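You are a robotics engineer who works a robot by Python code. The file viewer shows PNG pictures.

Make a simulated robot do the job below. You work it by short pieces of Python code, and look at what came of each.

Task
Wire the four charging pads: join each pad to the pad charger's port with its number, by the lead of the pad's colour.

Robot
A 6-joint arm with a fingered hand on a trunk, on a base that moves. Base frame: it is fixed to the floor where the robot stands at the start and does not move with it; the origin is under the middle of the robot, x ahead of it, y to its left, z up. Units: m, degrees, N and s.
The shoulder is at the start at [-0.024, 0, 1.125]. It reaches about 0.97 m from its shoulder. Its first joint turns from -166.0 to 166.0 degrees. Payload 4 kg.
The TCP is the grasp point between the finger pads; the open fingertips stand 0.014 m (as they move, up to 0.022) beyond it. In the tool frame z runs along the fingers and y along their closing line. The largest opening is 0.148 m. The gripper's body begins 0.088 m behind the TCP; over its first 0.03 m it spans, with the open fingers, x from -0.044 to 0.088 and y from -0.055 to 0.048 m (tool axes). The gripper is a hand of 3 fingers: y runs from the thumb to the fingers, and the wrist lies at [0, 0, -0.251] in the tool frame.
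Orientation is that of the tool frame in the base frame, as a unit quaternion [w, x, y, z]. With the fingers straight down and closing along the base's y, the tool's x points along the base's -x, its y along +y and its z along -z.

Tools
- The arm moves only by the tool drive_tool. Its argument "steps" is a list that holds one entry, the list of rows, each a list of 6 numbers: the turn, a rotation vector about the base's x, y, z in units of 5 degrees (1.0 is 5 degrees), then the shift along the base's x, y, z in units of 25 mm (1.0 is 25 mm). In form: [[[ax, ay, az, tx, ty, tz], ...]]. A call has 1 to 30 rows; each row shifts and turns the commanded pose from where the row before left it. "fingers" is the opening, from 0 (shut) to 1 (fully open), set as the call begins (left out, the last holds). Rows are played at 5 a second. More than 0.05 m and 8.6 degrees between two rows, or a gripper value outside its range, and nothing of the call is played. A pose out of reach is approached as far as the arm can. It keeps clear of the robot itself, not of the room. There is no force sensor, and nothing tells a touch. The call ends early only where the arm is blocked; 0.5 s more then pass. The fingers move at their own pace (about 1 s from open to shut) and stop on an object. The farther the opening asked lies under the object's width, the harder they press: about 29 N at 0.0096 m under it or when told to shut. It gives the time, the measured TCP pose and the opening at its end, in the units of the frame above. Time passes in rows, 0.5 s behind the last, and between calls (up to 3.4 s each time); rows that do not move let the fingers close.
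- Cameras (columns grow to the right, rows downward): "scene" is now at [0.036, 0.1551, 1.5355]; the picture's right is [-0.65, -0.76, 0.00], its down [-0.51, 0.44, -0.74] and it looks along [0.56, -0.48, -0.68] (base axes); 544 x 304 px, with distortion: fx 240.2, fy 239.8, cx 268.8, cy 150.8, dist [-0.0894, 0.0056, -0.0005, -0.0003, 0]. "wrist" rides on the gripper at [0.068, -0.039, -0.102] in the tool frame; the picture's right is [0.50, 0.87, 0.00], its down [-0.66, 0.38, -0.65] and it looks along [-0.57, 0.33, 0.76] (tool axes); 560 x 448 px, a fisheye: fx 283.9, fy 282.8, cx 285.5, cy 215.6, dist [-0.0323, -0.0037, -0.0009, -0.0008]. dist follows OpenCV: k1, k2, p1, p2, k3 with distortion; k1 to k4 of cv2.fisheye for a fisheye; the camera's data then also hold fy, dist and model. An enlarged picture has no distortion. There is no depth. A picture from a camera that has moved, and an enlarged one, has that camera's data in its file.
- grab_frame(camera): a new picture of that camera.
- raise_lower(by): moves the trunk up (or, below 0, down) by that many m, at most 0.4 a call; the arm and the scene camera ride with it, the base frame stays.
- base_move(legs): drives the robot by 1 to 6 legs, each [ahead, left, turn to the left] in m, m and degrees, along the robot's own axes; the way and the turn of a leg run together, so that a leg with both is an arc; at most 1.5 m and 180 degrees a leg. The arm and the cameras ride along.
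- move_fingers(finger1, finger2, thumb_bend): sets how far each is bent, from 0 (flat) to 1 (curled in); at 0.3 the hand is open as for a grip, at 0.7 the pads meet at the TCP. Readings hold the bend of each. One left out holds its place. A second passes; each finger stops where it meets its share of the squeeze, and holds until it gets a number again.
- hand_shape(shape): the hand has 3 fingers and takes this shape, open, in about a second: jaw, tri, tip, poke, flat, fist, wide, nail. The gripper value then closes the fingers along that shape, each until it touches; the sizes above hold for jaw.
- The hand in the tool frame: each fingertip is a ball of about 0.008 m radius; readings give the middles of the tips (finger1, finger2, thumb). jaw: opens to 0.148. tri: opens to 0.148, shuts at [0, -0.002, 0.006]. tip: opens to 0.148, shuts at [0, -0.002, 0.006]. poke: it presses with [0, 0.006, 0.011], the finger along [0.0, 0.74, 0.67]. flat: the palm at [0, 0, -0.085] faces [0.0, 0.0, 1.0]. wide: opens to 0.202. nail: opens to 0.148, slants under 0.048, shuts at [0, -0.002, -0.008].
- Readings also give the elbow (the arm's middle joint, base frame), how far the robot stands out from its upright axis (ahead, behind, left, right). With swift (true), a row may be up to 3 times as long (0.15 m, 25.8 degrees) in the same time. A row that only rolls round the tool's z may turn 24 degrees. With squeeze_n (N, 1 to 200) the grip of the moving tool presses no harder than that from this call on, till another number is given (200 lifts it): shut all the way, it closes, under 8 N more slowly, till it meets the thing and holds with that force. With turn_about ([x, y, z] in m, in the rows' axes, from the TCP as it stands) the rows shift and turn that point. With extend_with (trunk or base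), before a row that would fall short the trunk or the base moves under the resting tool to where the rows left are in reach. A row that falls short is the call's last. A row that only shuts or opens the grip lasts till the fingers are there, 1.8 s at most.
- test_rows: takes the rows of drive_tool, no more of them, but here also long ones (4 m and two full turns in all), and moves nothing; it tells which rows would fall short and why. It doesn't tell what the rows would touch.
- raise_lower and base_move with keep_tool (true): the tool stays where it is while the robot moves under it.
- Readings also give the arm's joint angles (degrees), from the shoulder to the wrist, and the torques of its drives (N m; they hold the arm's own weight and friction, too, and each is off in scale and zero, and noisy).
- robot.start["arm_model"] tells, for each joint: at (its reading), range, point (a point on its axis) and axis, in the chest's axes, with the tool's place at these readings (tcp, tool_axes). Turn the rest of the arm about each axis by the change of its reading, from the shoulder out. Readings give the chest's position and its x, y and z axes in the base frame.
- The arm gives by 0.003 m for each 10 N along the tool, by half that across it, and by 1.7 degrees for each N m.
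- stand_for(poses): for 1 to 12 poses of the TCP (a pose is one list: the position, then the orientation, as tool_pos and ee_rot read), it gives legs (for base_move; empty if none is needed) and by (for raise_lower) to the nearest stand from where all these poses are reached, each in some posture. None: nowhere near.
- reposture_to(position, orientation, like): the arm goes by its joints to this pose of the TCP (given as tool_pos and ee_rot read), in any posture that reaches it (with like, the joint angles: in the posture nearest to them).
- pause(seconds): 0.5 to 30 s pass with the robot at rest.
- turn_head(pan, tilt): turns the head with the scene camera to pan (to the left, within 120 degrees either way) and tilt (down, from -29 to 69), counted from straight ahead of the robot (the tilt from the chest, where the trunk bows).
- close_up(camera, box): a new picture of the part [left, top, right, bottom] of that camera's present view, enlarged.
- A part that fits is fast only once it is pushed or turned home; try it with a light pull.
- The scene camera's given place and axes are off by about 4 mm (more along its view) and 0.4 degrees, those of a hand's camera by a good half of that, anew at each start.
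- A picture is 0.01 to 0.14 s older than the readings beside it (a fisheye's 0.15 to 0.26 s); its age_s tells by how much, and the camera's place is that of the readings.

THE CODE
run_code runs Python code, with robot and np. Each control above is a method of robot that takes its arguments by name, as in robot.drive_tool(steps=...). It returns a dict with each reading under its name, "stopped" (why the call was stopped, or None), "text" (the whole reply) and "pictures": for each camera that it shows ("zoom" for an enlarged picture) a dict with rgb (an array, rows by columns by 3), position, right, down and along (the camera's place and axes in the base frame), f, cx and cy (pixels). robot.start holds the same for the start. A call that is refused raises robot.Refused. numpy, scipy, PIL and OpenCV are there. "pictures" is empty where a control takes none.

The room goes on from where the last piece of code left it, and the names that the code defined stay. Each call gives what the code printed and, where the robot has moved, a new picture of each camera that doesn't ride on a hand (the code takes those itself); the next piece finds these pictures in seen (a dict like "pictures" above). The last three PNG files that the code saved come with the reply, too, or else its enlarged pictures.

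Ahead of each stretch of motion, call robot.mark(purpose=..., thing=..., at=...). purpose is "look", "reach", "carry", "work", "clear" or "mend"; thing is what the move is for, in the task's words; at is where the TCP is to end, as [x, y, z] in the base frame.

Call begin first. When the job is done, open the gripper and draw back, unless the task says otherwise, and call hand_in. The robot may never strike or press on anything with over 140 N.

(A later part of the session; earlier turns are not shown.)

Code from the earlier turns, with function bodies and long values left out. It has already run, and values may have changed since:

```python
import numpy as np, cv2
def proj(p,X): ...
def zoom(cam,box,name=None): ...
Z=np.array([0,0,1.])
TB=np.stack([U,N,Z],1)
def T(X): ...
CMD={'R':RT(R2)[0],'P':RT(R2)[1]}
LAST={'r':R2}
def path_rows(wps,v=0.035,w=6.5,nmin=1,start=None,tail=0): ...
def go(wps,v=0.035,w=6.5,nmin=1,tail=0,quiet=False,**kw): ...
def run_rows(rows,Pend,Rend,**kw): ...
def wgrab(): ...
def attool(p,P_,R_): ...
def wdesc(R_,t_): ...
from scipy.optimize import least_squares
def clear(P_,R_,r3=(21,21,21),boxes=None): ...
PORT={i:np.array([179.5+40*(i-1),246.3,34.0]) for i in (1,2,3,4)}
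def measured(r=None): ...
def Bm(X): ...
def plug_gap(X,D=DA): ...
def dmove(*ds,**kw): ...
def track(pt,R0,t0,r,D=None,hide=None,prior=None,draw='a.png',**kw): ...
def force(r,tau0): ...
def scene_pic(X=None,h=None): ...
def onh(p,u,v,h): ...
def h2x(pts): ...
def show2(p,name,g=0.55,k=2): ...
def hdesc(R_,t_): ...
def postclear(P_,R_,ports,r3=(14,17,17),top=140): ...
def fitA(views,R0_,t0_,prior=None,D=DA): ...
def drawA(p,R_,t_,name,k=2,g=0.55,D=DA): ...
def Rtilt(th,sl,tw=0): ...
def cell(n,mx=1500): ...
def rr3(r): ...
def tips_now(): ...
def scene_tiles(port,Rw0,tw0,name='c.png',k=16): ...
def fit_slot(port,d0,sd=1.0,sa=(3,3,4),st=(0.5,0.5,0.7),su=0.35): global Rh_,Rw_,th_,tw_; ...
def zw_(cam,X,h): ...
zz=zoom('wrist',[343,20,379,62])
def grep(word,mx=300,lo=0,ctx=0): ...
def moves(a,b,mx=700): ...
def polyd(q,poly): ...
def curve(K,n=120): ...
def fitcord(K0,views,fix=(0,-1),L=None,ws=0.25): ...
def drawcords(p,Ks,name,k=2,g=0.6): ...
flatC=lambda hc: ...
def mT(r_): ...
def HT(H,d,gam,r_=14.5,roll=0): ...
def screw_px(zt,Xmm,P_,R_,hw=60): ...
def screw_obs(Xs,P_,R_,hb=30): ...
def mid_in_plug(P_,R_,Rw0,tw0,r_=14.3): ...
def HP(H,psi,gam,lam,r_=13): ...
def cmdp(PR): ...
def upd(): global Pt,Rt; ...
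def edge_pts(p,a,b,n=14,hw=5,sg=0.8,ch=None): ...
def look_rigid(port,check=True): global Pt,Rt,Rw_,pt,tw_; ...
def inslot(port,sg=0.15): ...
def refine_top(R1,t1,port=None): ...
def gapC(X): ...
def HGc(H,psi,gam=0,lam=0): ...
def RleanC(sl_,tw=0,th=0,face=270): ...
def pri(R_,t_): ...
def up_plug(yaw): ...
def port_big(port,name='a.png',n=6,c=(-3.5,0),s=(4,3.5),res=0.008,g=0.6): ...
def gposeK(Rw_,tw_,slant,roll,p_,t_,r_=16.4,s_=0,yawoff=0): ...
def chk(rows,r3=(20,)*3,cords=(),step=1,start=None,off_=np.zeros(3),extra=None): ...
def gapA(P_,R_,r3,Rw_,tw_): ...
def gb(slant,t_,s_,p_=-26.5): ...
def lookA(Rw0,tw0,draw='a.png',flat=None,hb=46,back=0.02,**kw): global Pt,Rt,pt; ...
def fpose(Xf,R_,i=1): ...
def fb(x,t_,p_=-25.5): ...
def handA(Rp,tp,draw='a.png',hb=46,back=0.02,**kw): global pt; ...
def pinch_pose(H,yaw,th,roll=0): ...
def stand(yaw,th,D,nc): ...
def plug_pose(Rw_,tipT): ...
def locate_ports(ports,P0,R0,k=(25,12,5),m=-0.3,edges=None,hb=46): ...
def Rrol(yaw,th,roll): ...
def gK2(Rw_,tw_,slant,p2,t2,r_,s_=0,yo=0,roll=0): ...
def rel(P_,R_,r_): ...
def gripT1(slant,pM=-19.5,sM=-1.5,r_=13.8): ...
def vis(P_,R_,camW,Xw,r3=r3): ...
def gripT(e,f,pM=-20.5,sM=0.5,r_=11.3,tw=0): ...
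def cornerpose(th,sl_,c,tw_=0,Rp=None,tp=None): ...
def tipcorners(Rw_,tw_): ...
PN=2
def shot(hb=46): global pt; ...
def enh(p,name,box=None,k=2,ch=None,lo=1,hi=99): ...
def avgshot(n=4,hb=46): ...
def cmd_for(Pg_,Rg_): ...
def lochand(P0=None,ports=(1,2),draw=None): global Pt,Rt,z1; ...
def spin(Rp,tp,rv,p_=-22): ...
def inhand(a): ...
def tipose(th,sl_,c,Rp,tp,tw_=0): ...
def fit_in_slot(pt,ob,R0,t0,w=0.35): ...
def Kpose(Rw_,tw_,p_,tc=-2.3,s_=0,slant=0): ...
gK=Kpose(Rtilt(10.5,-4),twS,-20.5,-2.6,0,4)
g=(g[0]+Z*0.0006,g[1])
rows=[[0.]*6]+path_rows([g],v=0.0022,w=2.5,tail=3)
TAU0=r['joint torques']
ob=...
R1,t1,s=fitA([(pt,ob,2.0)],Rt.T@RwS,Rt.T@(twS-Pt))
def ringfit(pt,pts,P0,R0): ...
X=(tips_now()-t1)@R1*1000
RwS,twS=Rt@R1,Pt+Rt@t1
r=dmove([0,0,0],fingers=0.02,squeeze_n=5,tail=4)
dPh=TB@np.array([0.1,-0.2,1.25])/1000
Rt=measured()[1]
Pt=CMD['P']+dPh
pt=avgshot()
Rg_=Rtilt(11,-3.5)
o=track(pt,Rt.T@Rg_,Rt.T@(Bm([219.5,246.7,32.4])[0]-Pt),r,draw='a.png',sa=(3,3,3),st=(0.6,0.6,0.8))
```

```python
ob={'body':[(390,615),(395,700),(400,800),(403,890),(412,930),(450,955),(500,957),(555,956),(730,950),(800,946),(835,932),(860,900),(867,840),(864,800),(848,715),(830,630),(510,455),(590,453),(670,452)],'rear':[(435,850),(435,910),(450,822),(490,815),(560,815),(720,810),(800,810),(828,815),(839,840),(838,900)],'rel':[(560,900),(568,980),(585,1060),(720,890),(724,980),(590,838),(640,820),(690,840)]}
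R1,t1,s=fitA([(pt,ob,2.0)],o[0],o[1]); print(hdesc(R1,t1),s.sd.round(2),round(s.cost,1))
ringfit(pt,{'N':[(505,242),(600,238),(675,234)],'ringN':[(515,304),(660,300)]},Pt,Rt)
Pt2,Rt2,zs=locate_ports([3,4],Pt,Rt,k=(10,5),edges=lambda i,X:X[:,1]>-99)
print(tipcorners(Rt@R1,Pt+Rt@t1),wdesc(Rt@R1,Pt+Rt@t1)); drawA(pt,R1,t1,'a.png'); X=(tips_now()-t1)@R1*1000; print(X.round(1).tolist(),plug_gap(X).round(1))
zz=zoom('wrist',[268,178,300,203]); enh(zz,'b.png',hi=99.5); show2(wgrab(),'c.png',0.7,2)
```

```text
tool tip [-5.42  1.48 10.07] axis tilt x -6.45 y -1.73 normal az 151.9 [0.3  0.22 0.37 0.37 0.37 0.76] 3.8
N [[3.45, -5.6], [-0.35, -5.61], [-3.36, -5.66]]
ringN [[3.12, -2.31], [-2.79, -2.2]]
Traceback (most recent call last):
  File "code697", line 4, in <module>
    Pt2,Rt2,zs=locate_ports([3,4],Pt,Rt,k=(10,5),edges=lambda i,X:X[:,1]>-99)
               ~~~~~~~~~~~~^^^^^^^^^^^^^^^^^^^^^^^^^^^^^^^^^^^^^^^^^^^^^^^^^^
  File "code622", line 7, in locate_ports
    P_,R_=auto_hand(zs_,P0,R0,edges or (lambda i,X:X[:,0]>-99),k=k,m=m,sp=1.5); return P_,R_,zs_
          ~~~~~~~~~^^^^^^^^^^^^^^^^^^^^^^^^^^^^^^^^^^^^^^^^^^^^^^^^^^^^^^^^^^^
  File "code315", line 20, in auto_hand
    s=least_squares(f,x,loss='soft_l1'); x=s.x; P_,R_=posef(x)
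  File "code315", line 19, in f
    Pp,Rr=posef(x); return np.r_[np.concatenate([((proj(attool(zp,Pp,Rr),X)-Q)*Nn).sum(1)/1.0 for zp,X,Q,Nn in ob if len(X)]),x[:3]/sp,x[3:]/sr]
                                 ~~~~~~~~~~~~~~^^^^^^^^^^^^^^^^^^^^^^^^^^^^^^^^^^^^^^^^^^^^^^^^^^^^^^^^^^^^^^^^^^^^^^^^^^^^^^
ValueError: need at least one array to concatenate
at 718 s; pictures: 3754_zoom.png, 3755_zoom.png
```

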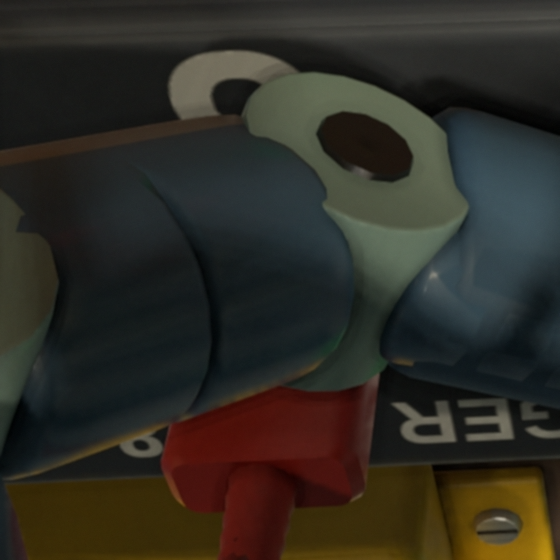

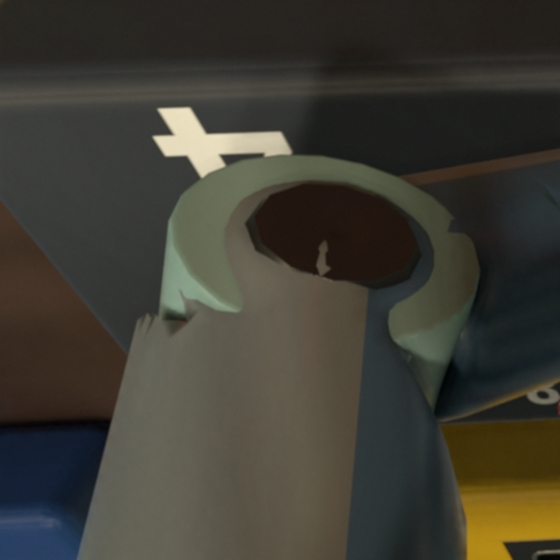

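```python
Pprev=CMD['P']+TB@np.array([0.9+0.1,0.1,-0.3+1.25])/1000
prevpx=[(781,56),(696,55),(632,158),(900,630),(1008,666),(122,706),(268,693)]; nowpx=[(735,70),(650,69),(586,171),(860,643),(965,678),(82,717),(227,704)]
Xw=np.array([onh(attool(pt,Pprev,Rt),a[0],a[1],34.0) for a in h2x(prevpx)])
s_=least_squares(lambda x:np.r_[(proj(attool(pt,CMD['P']+TB@x/1000,Rt),Xw)-h2x(nowpx)).ravel()/0.7,(x[2]-1.25)/0.4],np.zeros(3)); print(s_.x.round(2),s_.fun.round(1))
dPh=TB@s_.x/1000; Pt=CMD['P']+dPh
print(tipcorners(Rt@R1,Pt+Rt@t1),wdesc(Rt@R1,Pt+Rt@t1)); drawA(pt,R1,t1,'a.png'); X=(tips_now()-t1)@R1*1000; print(X.round(1).tolist(),plug_gap(X).round(1))
zz=zoom('wrist',[268,178,300,203]); enh(zz,'b.png',hi=99.5); show2(wgrab(),'c.png',0.7,2)
```

```text
[-0.83 -0.35  0.78] [-1.2  0.1 -1.2  0.1 -0.3  0.5 -0.2 -1.1  2.3 -0.5  0.3  0.3  0.9  0.3
 -1.2]
[[5.8, -1.81, -0.23], [-6.19, -1.27, -0.28], [5.99, 2.54, 0.61], [-5.99, 3.09, 0.56]] tip [219.4  246.94  34.17] axis [ 0.013  0.188 -0.982] (yaw 86.1) top [0.044 0.981 0.188]
[[9.4, -9.6, -20.8], [-0.9, 9.7, -18.5], [-12.6, -9.0, -19.1]] [6.5 5.8 7.9]
at 718 s; pictures: scene, a.png, b.png, c.png
```

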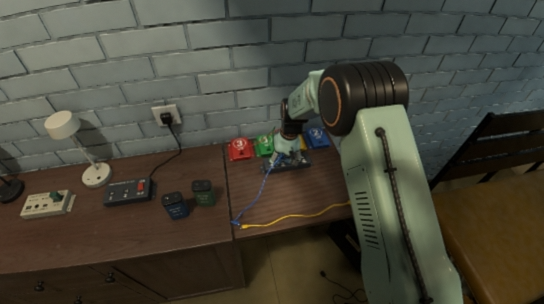

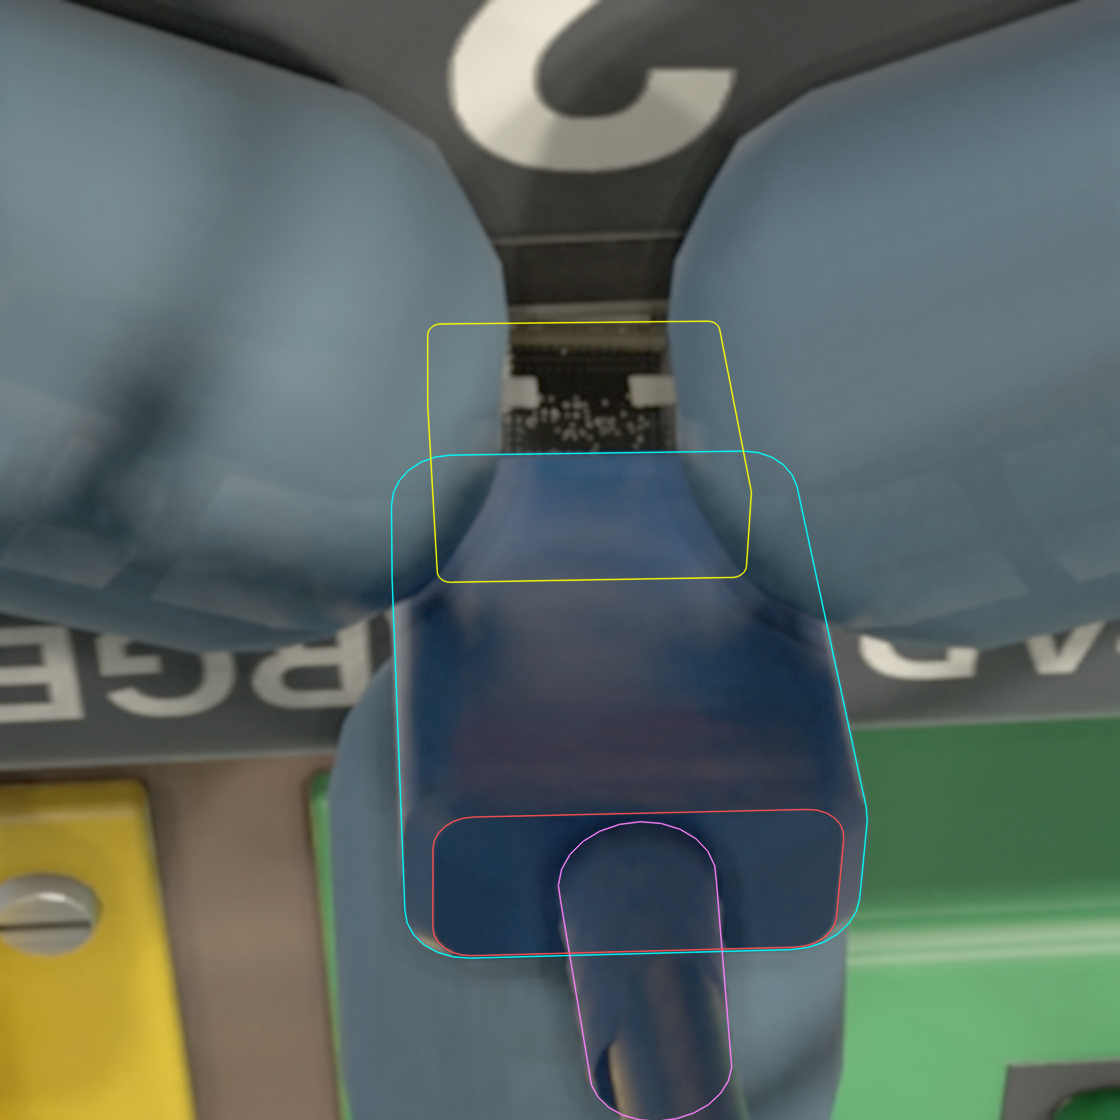

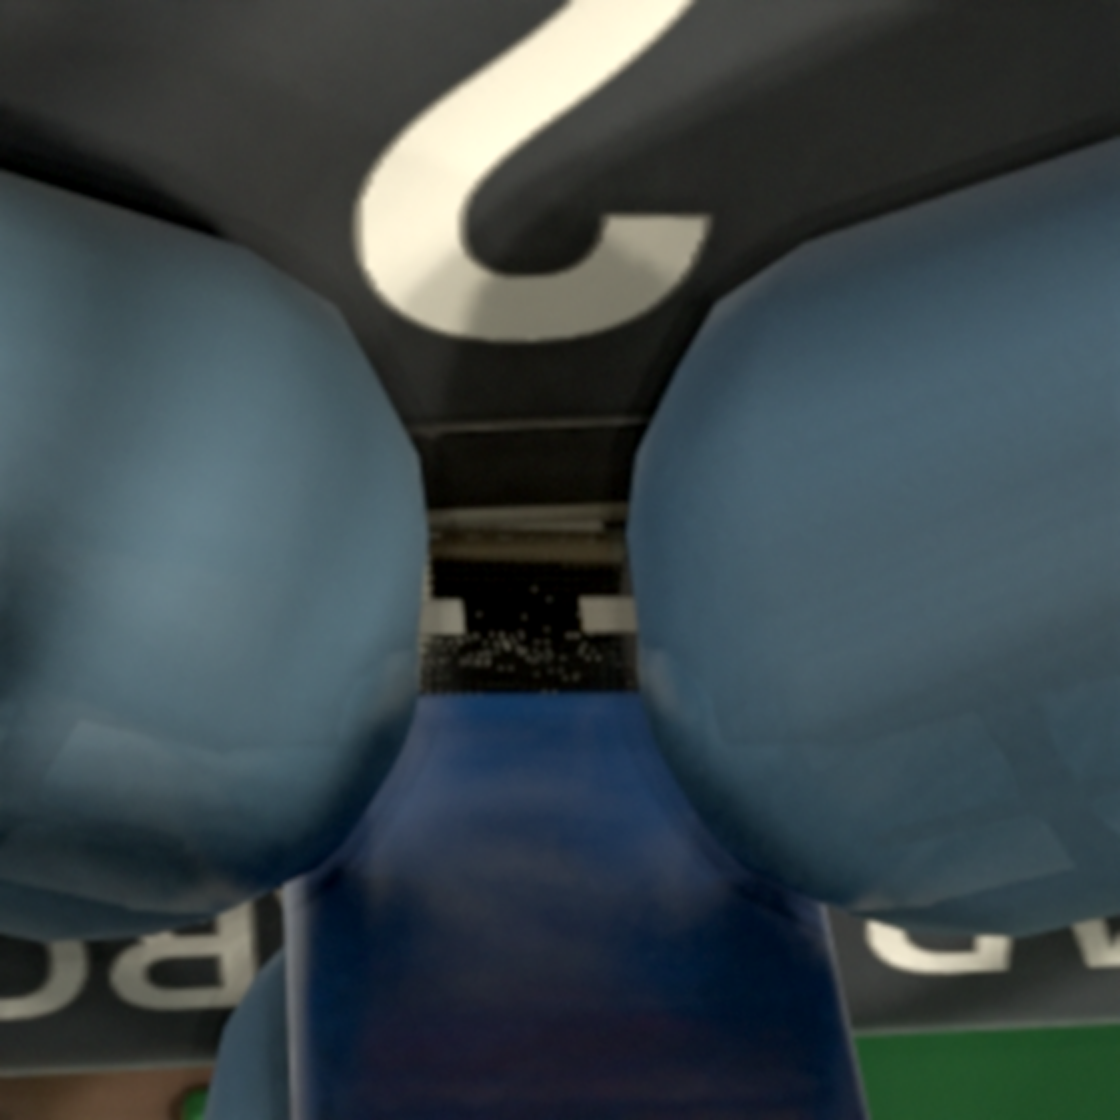

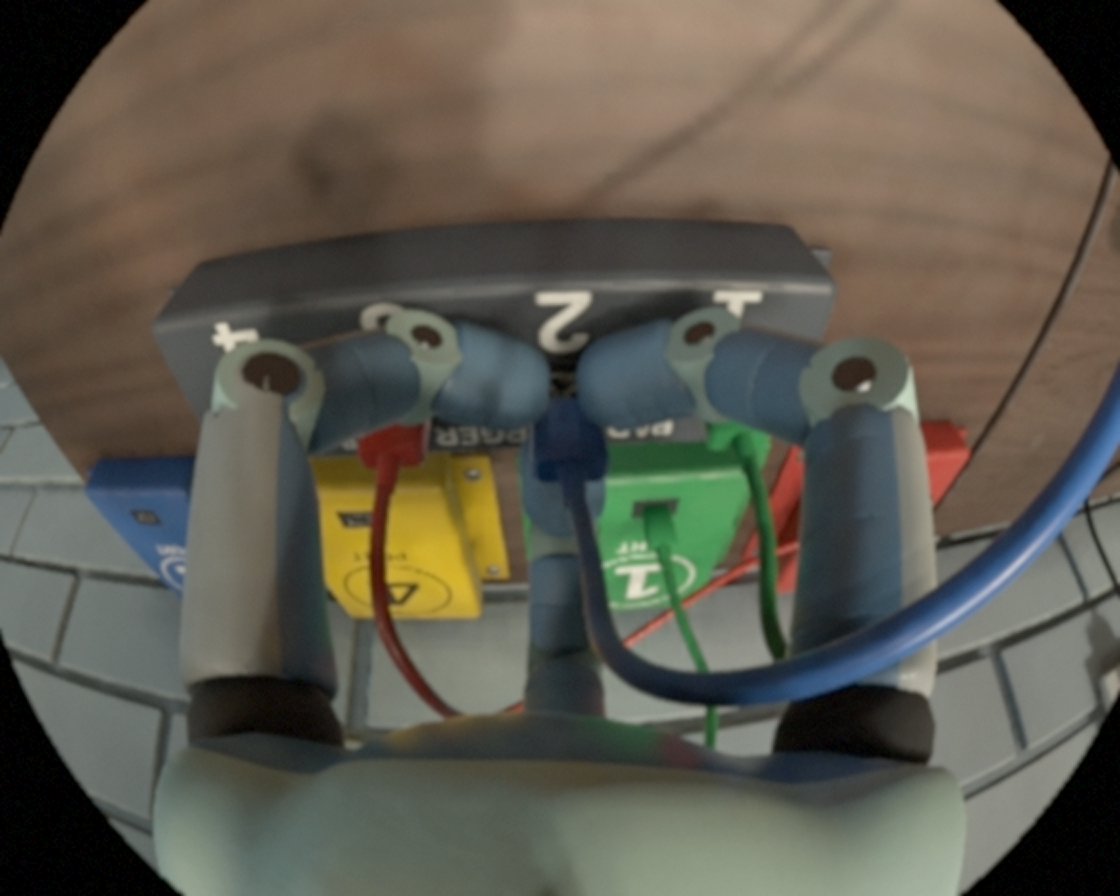

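```python
RpA,tpA=R1,t1
robot.mark(purpose='work',thing="blue lead's wide plug into port 2",at=[float(x) for x in Bm([219.5,246.3,34])[0]])
W=[tipose(th,sl_,c,RpA,tpA) for th,sl_,c in ((11,-2.5,[-0.15,0.45,0.0]),(10.5,-2,[-0.05,0.4,-1.3]),(8.5,-1,[0,0.4,-2.6]))]
r=go([cmd_for(*w_) for w_ in W],v=0.0015,w=2,tail=3); print(rr3(r),(force(r,TAU0)@TB).round(1))
Xmk=Xw.copy()
def markpx(P_,R_): return (proj(attool(pt,P_,R_),Xmk)*2+0.5).round(0)
Rt=measured()[1]; Pt=CMD['P']+dPh; pt=avgshot(); drawA(pt,RpA,tpA,'a.png'); print(markpx(Pt,Rt).tolist()); print(tipcorners(Rt@RpA,Pt+Rt@tpA)); enh(pt,'c.png',hi=97)
```

```text
t 720.2 tcp(T) [220.8599 241.6015  41.3   ] err mm(T) [0.7763 0.6629 0.9025] rot err [ 0.1956 -0.1869 -0.4463] stopped None
 bend [0.73, 0.73, 0.61] tips [[0.0114, 0.0061, -0.0088], [-0.0111, 0.006, -0.0097], [0.0, -0.013, -0.0096]] 
 q [0.7, 46.8, 0.0, 81.8, 8.7, 40.3, -69.6] tau [1.64, -23.16, 0.29, -4.95, -0.02, -0.41, -0.13]
[12.9 12.6 13. ] [ 0.3 -0.1  2. ]
[[760.0, 112.0], [674.0, 109.0], [605.0, 213.0], [854.0, 703.0], [961.0, 742.0], [61.0, 770.0], [211.0, 758.0]]
[[6.05, -1.77, -2.99], [-5.95, -1.74, -2.83], [6.07, 2.62, -2.31], [-5.93, 2.65, -2.16]]
at 720 s; pictures: scene, a.png, c.png
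```

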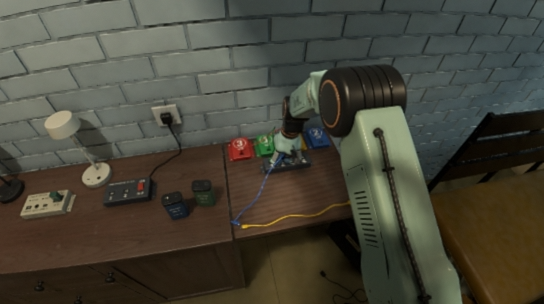

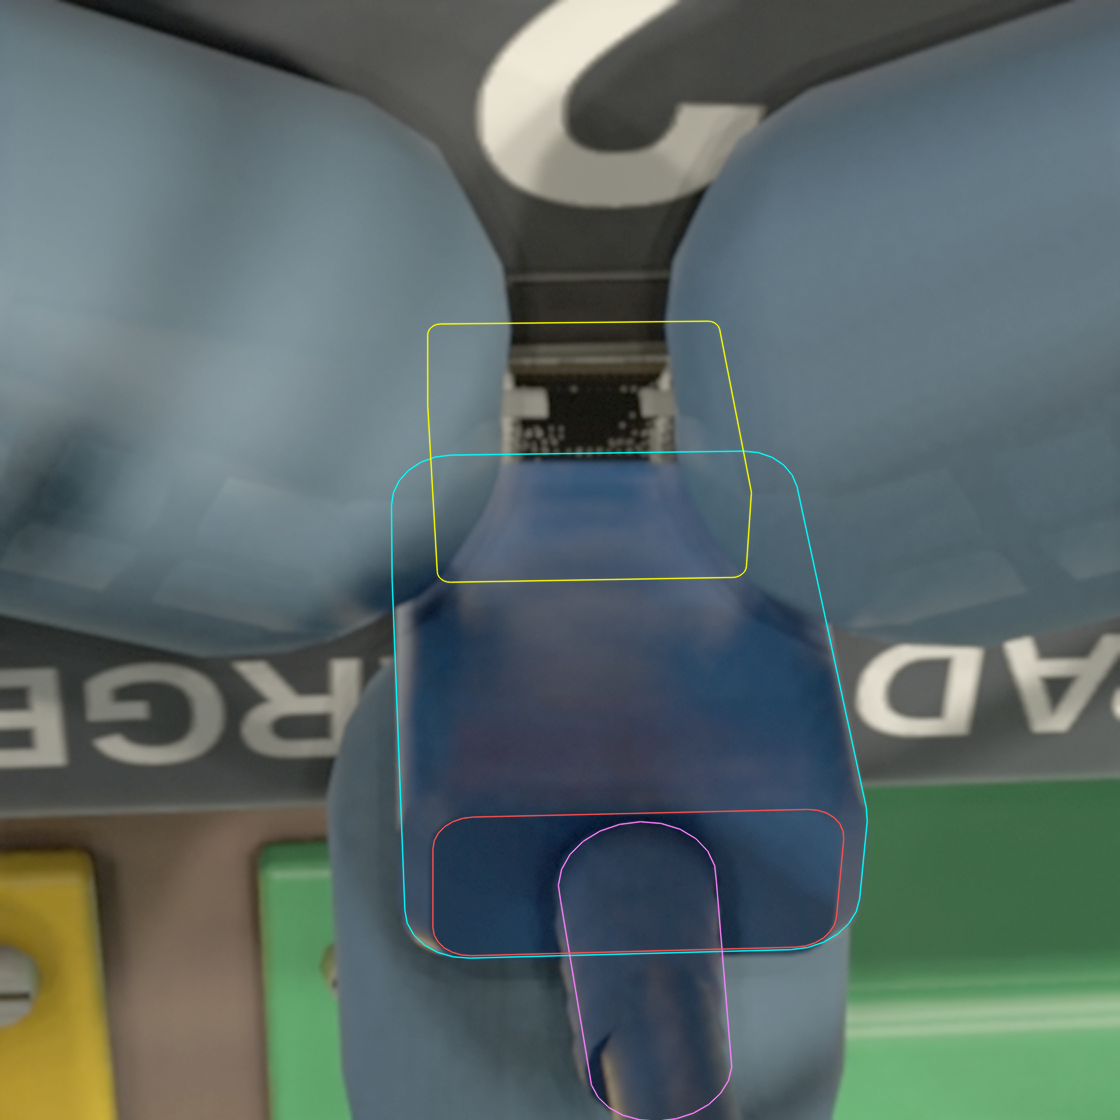

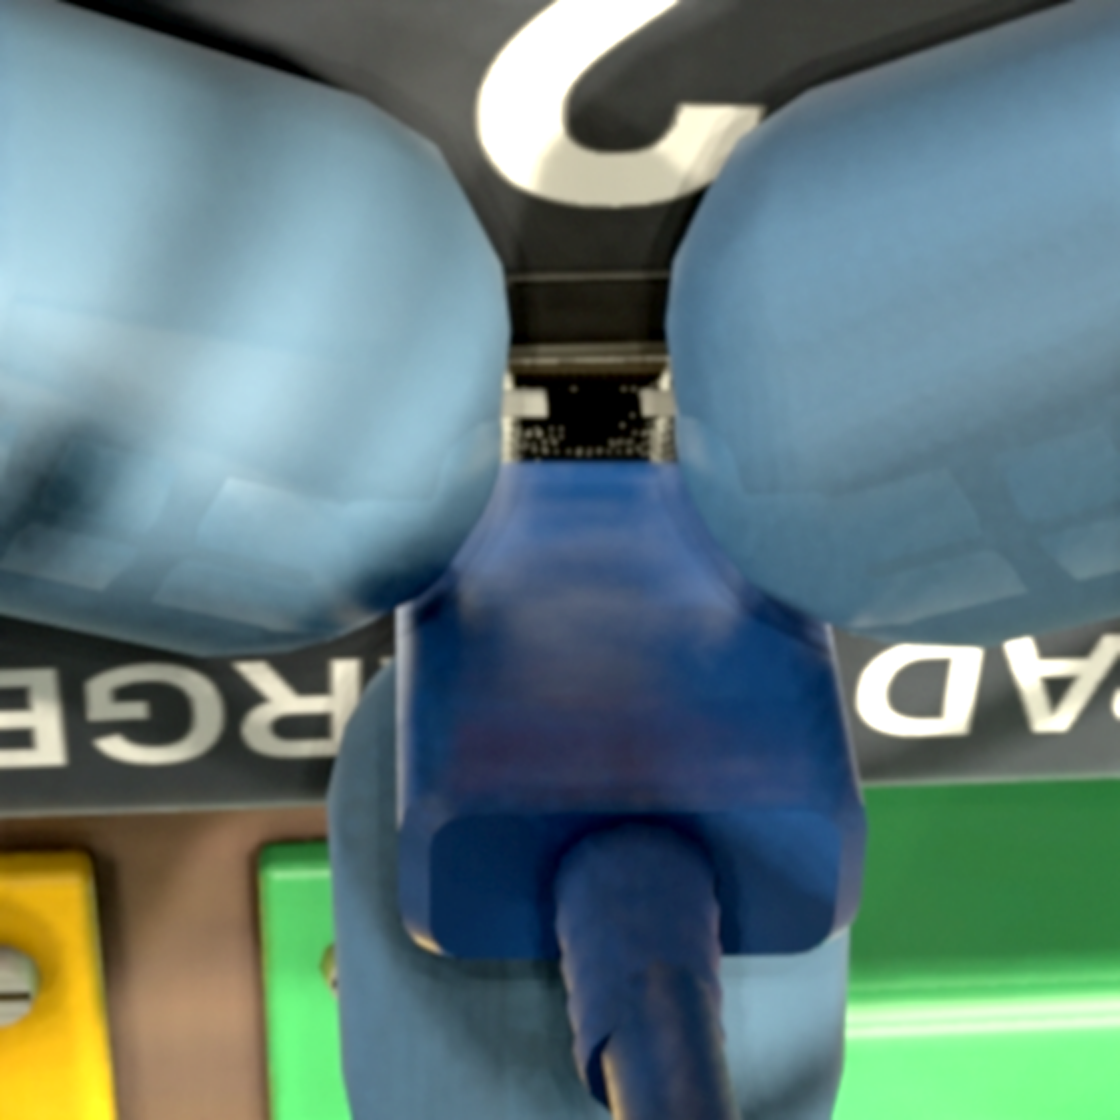

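```python
ob={'body':[(395,615),(396,700),(398,800),(400,890),(410,930),(446,955),(500,957),(555,957),(730,955),(800,953),(835,936),(860,905),(867,840),(864,800),(848,715),(832,630),(510,463),(590,462),(670,462)],'rear':[(430,850),(431,910),(447,820),(490,814),(560,814),(720,812),(800,812),(828,817),(839,842),(838,900)],'rel':[(556,900),(565,980),(580,1060),(717,890),(722,980),(586,838),(638,820),(688,840)]}
def hand_by_marks(idx,px,h0=1.25):
    s_=least_squares(lambda x:np.r_[(proj(attool(pt,CMD['P']+TB@x/1000,Rt),Xmk[idx])-h2x(px)).ravel()/0.7,(x[2]-h0)/0.4],np.zeros(3)); print(s_.x.round(2),s_.fun.round(1)); return TB@s_.x/1000
dPh=hand_by_marks([0,1,2,3,4,5,6],[(767,107),(680,104),(612,208),(857,696),(965,735),(66,765),(214,752)],1.5); Pt=CMD['P']+dPh
R1,t1,s=fitA([(pt,ob,2.0)],RpA,tpA); print(hdesc(R1,t1),round(s.cost,1),tipcorners(Rt@R1,Pt+Rt@t1),wdesc(Rt@R1,Pt+Rt@t1))
RpA,tpA=R1,t1
for th,d in ((4,3.3),(0,4),(0,9)):
    P_,R_=tipose(th,0,[0,0.3,-d],RpA,tpA); print((-R_[:,2]@TB).round(2),postclear(P_,R_,[1,3],(13,)*3,64),clear(P_,R_,(13,)*3).get('charger'))
```

```text
[-0.6  -0.35  1.12] [-1.6 -0.4 -0.2 -0.5 -0.9 -0.5  0.8  1.2 -0.2  1.1  0.7 -1.   1.9  0.3
 -0.9]
tool tip [-5.64  2.02  9.66] axis tilt x -7.24 y -0.40 normal az 152.3 3.4 [[5.92, -1.39, -2.31], [-6.08, -1.28, -1.97], [5.98, 2.98, -1.54], [-6.01, 3.09, -1.2]] tip [219.45 247.15  32.25] axis [-0.026  0.174 -0.984] (yaw 98.6) top [0.014 0.985 0.174]
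[0.06 0.04 1.  ] {1: (9, 13), 3: (5, 9)} (5.5, 38)
[0.06 0.11 0.99] {1: (7, 11), 3: (3, 7)} (4.2, 19)
[0.06 0.11 0.99] {1: (6, 11), 3: (3, 7)} (-0.8, 19)
at 720 s; pictures: none, as the robot has not moved
```

```python
print(hdesc(*spin(RpA,tpA,[2,0,0],-20)),'|',hdesc(*spin(RpA,tpA,[-2,0,0],-20)))
sgn=1 if abs(spin(RpA,tpA,[2,0,0],-20)[0][2,2])>abs(spin(RpA,tpA,[-2,0,0],-20)[0][2,2]) else -1
W=[tipose(th,sl_,c,*spin(RpA,tpA,[sgn*k_,0,0],-20)) for th,sl_,c,k_ in ((6,-0.5,[0,0.7,-2.7],0.7),(2.5,0,[0,0.6,-3.8],1.5),(0.5,0,[0,0.6,-4.8],2))]
r=go([cmd_for(*w_) for w_ in W],v=0.002,w=2.5,tail=3); print(rr3(r),(force(r,TAU0)@TB).round(1))
Rt=measured()[1]; Pt=CMD['P']+dPh; pt=avgshot(); drawA(pt,RpA,tpA,'a.png'); print(markpx(Pt,Rt).tolist()); print(tipcorners(Rt@RpA,Pt+Rt@tpA))
```

```text
tool tip [-5.02  1.7   9.72] axis tilt x -5.46 y -1.33 normal az 152.4 | tool tip [-6.25  2.34  9.57] axis tilt x -9.01 y 0.52 normal az 152.2
t 721.9 tcp(T) [221.3509 244.7842  40.8   ] err mm(T) [1.4227 2.128  2.6524] rot err [ 0.2947  0.0885 -0.0947] stopped None
 bend [0.73, 0.73, 0.61] tips [[0.0107, 0.0054, -0.0088], [-0.0107, 0.0066, -0.0089], [0.0001, -0.0116, -0.0091]] 
 q [0.1, 51.5, 0.0, 71.5, 4.9, 53.2, -66.2] tau [1.04, -22.63, 0.63, -4.97, -0.01, -0.16, -0.04]
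[12.  12.6 11.6] [-0.8  0.2  1.4]
[[773.0, 105.0], [687.0, 100.0], [617.0, 212.0], [867.0, 771.0], [977.0, 819.0], [49.0, 823.0], [204.0, 815.0]]
[[5.92, -0.87, -4.91], [-6.08, -0.94, -4.84], [5.9, 3.56, -4.71], [-6.1, 3.5, -4.64]]
at 722 s; pictures: scene, a.png
```

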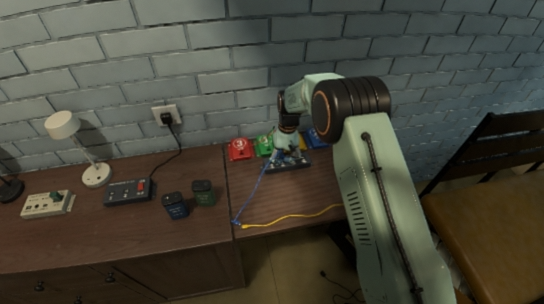

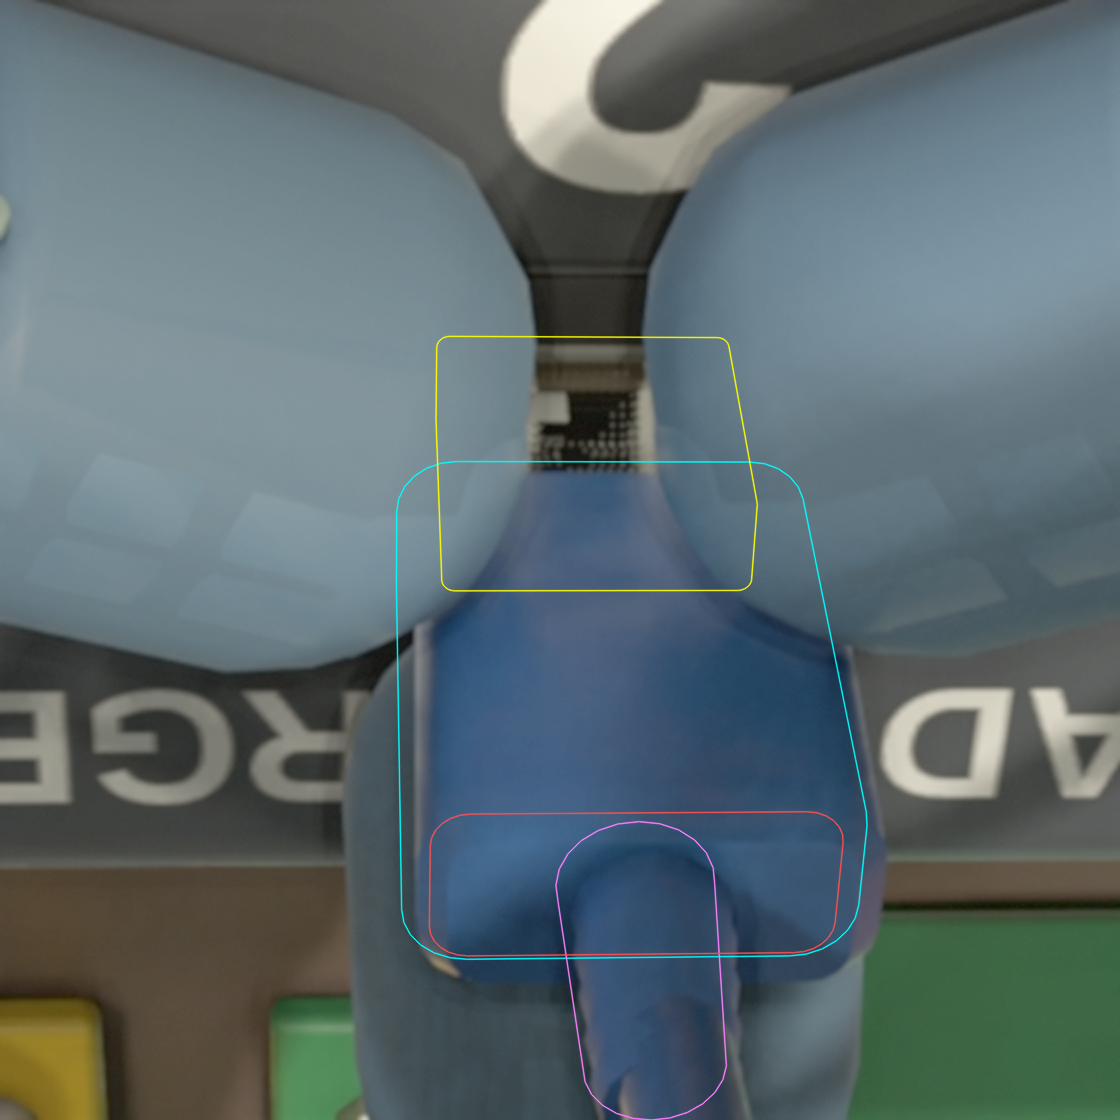

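```python
dPh=hand_by_marks([0,1,2,3,4,5,6],[(793,87),(705,83),(640,194),(881,752),(997,797),(72,802),(219,793)],1.7); Pt=CMD['P']+dPh
ob={'body':[(413,630),(414,720),(415,820),(416,920),(428,958),(465,979),(520,981),(570,981),(750,982),(815,980),(850,965),(878,930),(886,870),(882,830),(868,740),(852,650),(535,472),(590,472),(650,473)],'rear':[(446,880),(447,935),(470,842),(510,838),(760,840),(820,841),(848,848),(857,870),(855,925)],'rel':[(575,920),(583,1000),(598,1080),(737,920),(741,1000),(606,865),(655,848),(708,866)]}
R1,t1,s=fitA([(pt,ob,2.0)],RpA,tpA); print(hdesc(R1,t1),round(s.cost,1),tipcorners(Rt@R1,Pt+Rt@t1),wdesc(Rt@R1,Pt+Rt@t1)); drawA(pt,R1,t1,'a.png')
X=(tips_now()-t1)@R1*1000; print(X.round(1).tolist(),clear(Pt,Rt,(12.5,)*3).get('charger'),postclear(Pt,Rt,[1,3],(12.5,)*3,64)); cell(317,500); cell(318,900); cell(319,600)
```

```text
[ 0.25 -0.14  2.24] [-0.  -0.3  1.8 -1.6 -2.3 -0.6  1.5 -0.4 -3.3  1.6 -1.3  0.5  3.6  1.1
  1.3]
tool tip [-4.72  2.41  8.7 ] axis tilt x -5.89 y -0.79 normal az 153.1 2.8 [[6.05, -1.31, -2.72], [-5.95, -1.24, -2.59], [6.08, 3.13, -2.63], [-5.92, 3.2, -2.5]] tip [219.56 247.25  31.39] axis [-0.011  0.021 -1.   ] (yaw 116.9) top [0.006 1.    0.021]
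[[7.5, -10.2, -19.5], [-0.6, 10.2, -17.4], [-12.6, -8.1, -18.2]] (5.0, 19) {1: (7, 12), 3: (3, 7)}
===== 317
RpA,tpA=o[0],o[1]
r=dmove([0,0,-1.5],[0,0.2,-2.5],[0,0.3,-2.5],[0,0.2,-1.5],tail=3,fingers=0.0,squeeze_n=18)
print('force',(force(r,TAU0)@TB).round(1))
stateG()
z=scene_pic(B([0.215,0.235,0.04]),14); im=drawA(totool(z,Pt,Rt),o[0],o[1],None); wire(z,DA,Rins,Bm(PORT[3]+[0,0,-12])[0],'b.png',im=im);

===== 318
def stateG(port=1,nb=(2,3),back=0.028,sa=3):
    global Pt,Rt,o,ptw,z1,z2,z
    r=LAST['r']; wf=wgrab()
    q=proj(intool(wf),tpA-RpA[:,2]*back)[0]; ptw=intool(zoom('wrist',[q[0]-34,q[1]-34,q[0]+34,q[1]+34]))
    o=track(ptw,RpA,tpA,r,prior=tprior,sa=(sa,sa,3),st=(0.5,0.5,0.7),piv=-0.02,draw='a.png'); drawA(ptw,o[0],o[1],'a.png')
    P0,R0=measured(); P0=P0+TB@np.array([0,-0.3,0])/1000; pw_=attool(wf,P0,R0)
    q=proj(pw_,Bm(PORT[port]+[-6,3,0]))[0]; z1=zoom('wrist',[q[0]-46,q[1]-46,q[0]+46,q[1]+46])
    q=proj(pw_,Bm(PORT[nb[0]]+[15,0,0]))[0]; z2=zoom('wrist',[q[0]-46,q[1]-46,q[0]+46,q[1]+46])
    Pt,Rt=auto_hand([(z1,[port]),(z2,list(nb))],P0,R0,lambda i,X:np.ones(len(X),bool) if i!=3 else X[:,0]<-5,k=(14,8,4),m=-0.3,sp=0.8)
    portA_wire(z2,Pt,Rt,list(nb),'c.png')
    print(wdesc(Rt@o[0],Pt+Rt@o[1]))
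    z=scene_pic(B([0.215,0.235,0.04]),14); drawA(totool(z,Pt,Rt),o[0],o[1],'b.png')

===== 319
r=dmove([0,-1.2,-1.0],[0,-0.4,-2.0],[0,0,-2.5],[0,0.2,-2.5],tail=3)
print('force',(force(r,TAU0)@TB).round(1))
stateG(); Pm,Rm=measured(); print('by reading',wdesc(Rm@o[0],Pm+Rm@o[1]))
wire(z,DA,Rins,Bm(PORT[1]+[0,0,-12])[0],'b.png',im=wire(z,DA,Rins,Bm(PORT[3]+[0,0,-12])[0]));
at 722 s; pictures: scene, a.png
```

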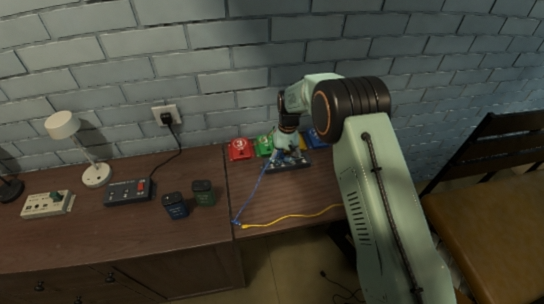

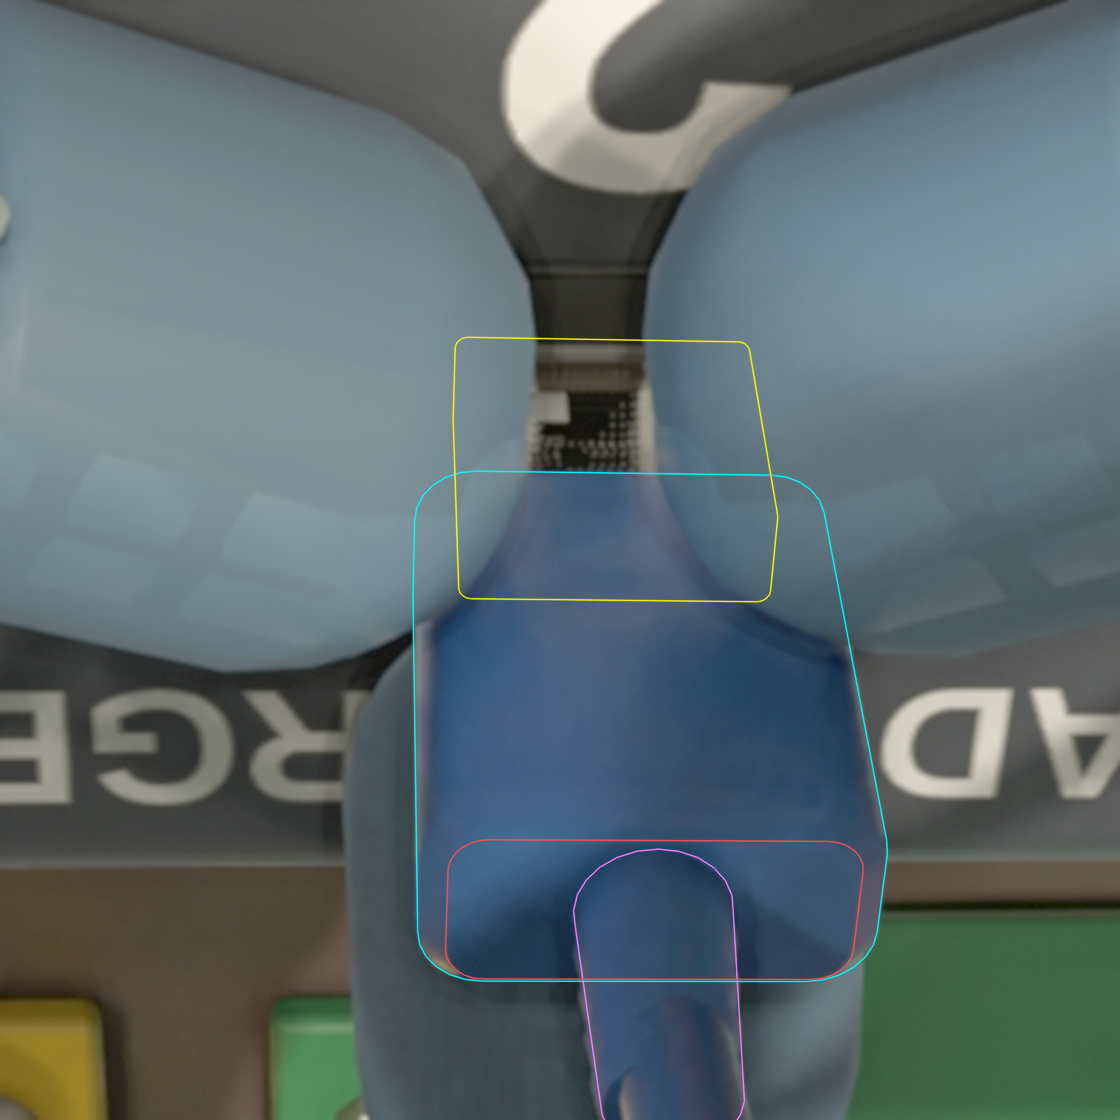

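```python
RpA,tpA=R1,t1
r=dmove([0,0,-1.0],[0,-0.2,-2.5],[0,-0.3,-2.5],tail=3,fingers=0.0,squeeze_n=18); print(rr3(r),(force(r,TAU0)@TB).round(1))
Rt=measured()[1]; Pt=CMD['P']+dPh+Z*0.003; pt=avgshot(); drawA(pt,RpA,tpA,'a.png'); print(markpx(Pt,Rt).tolist())
```

```text
t 723.2 tcp(T) [220.5621 243.6019  35.3   ] err mm(T) [0.6339 1.4457 3.1524] rot err [ 0.2776 -0.0285 -0.2396] stopped None
 bend [0.76, 0.73, 0.62] tips [[0.0083, 0.0023, -0.0122], [-0.0098, 0.007, -0.01], [0.0005, -0.0086, -0.011]] 
 q [0.2, 52.0, 0.0, 71.3, 4.9, 52.8, -66.2] tau [-0.46, -20.31, 0.42, -3.59, 0.48, -0.17, 0.0]
[ 8.6 12.   8.6] [-1.7  2.6  5.7]
[[800.0, 137.0], [713.0, 131.0], [642.0, 244.0], [893.0, 804.0], [1003.0, 852.0], [68.0, 857.0], [224.0, 849.0]]
at 723 s; pictures: scene, a.png
```

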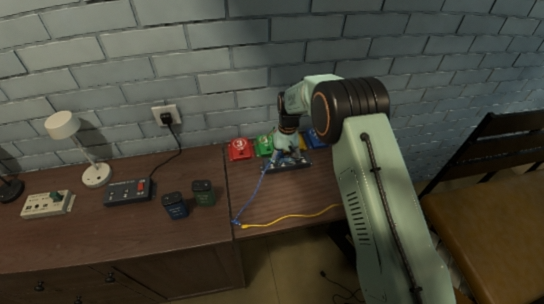

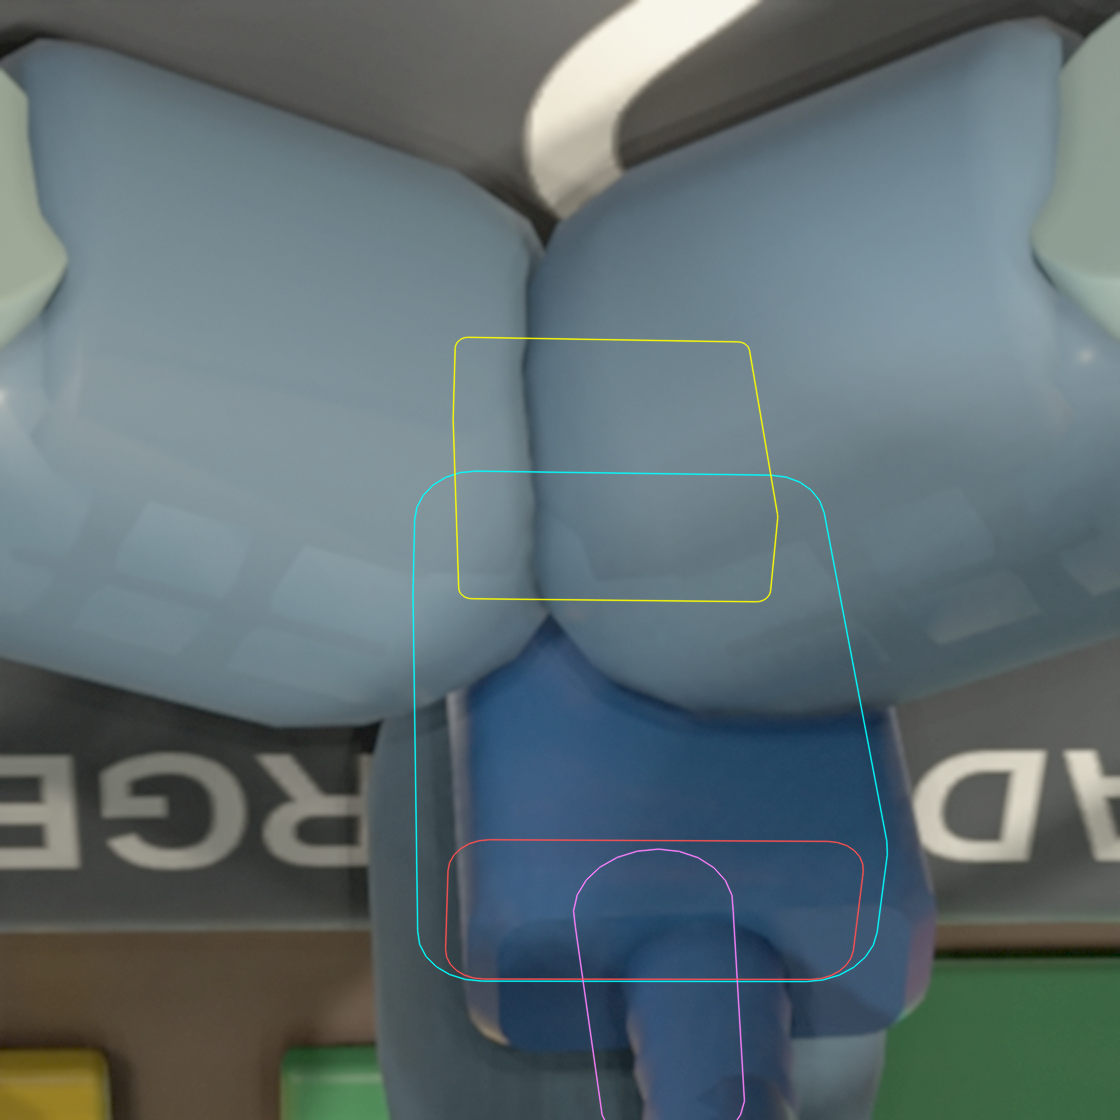

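```python
dPh=hand_by_marks([3,4,5,6],[(912,816),(1030,862),(80,868),(232,860)],4.0); Pt=CMD['P']+dPh
ob={'body':[(447,700),(453,800),(462,910),(466,990),(478,1025),(510,1044),(560,1046),(625,1044),(800,1038),(870,1033),(905,1015),(928,980),(935,920),(930,885),(912,800),(892,712)],'rear':[(497,960),(498,1005),(520,920),(560,915),(800,908),(870,906),(896,914),(906,935),(905,990)],'rel':[(627,1000),(636,1080),(790,1000),(792,1080),(660,938),(708,920),(760,936)]}
R1,t1,s=fitA([(pt,ob,2.0)],RpA,tpA); print(hdesc(R1,t1),round(s.cost,1),s.sd.round(2),tipcorners(Rt@R1,Pt+Rt@t1),wdesc(Rt@R1,Pt+Rt@t1)); drawA(pt,R1,t1,'a.png')
X=(tips_now()-t1)@R1*1000; print(X.round(1).tolist(),(T(Pt+tips_now()@Rt.T)*1000-PORT[2]).round(1).tolist())
z=scene_pic(Bm([225,238,45])[0],6); drawA(z,Rt@R1,Pt+Rt@t1,'c.png'); show2(wgrab(),'b.png',0.7,2)
```

```text
[0.82 0.91 3.3 ] [ 1.5 -1.  -2.6  0.6 -1.7  0.4  2.8 -0.1 -1.7]
tool tip [-4.1   3.06  7.4 ] axis tilt x -3.55 y -3.71 normal az 152.0 3.4 [0.69 0.45 0.39 0.62 0.89 0.83] [[5.92, -0.81, -5.99], [-6.08, -0.97, -6.2], [5.86, 3.63, -6.16], [-6.14, 3.46, -6.37]] tip [219.39 247.63  27.82] axis [ 0.018 -0.039 -0.999] (yaw -65.1) top [-0.013  0.999 -0.039]
[[2.2, -9.7, -20.3], [-1.6, 8.5, -17.6], [-11.1, -7.8, -18.2]] [[-2.6, -7.6, 14.5], [1.1, 10.6, 11.1], [10.8, -5.6, 12.5]]
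at 723 s; pictures: scene, a.png, c.png, b.png
```

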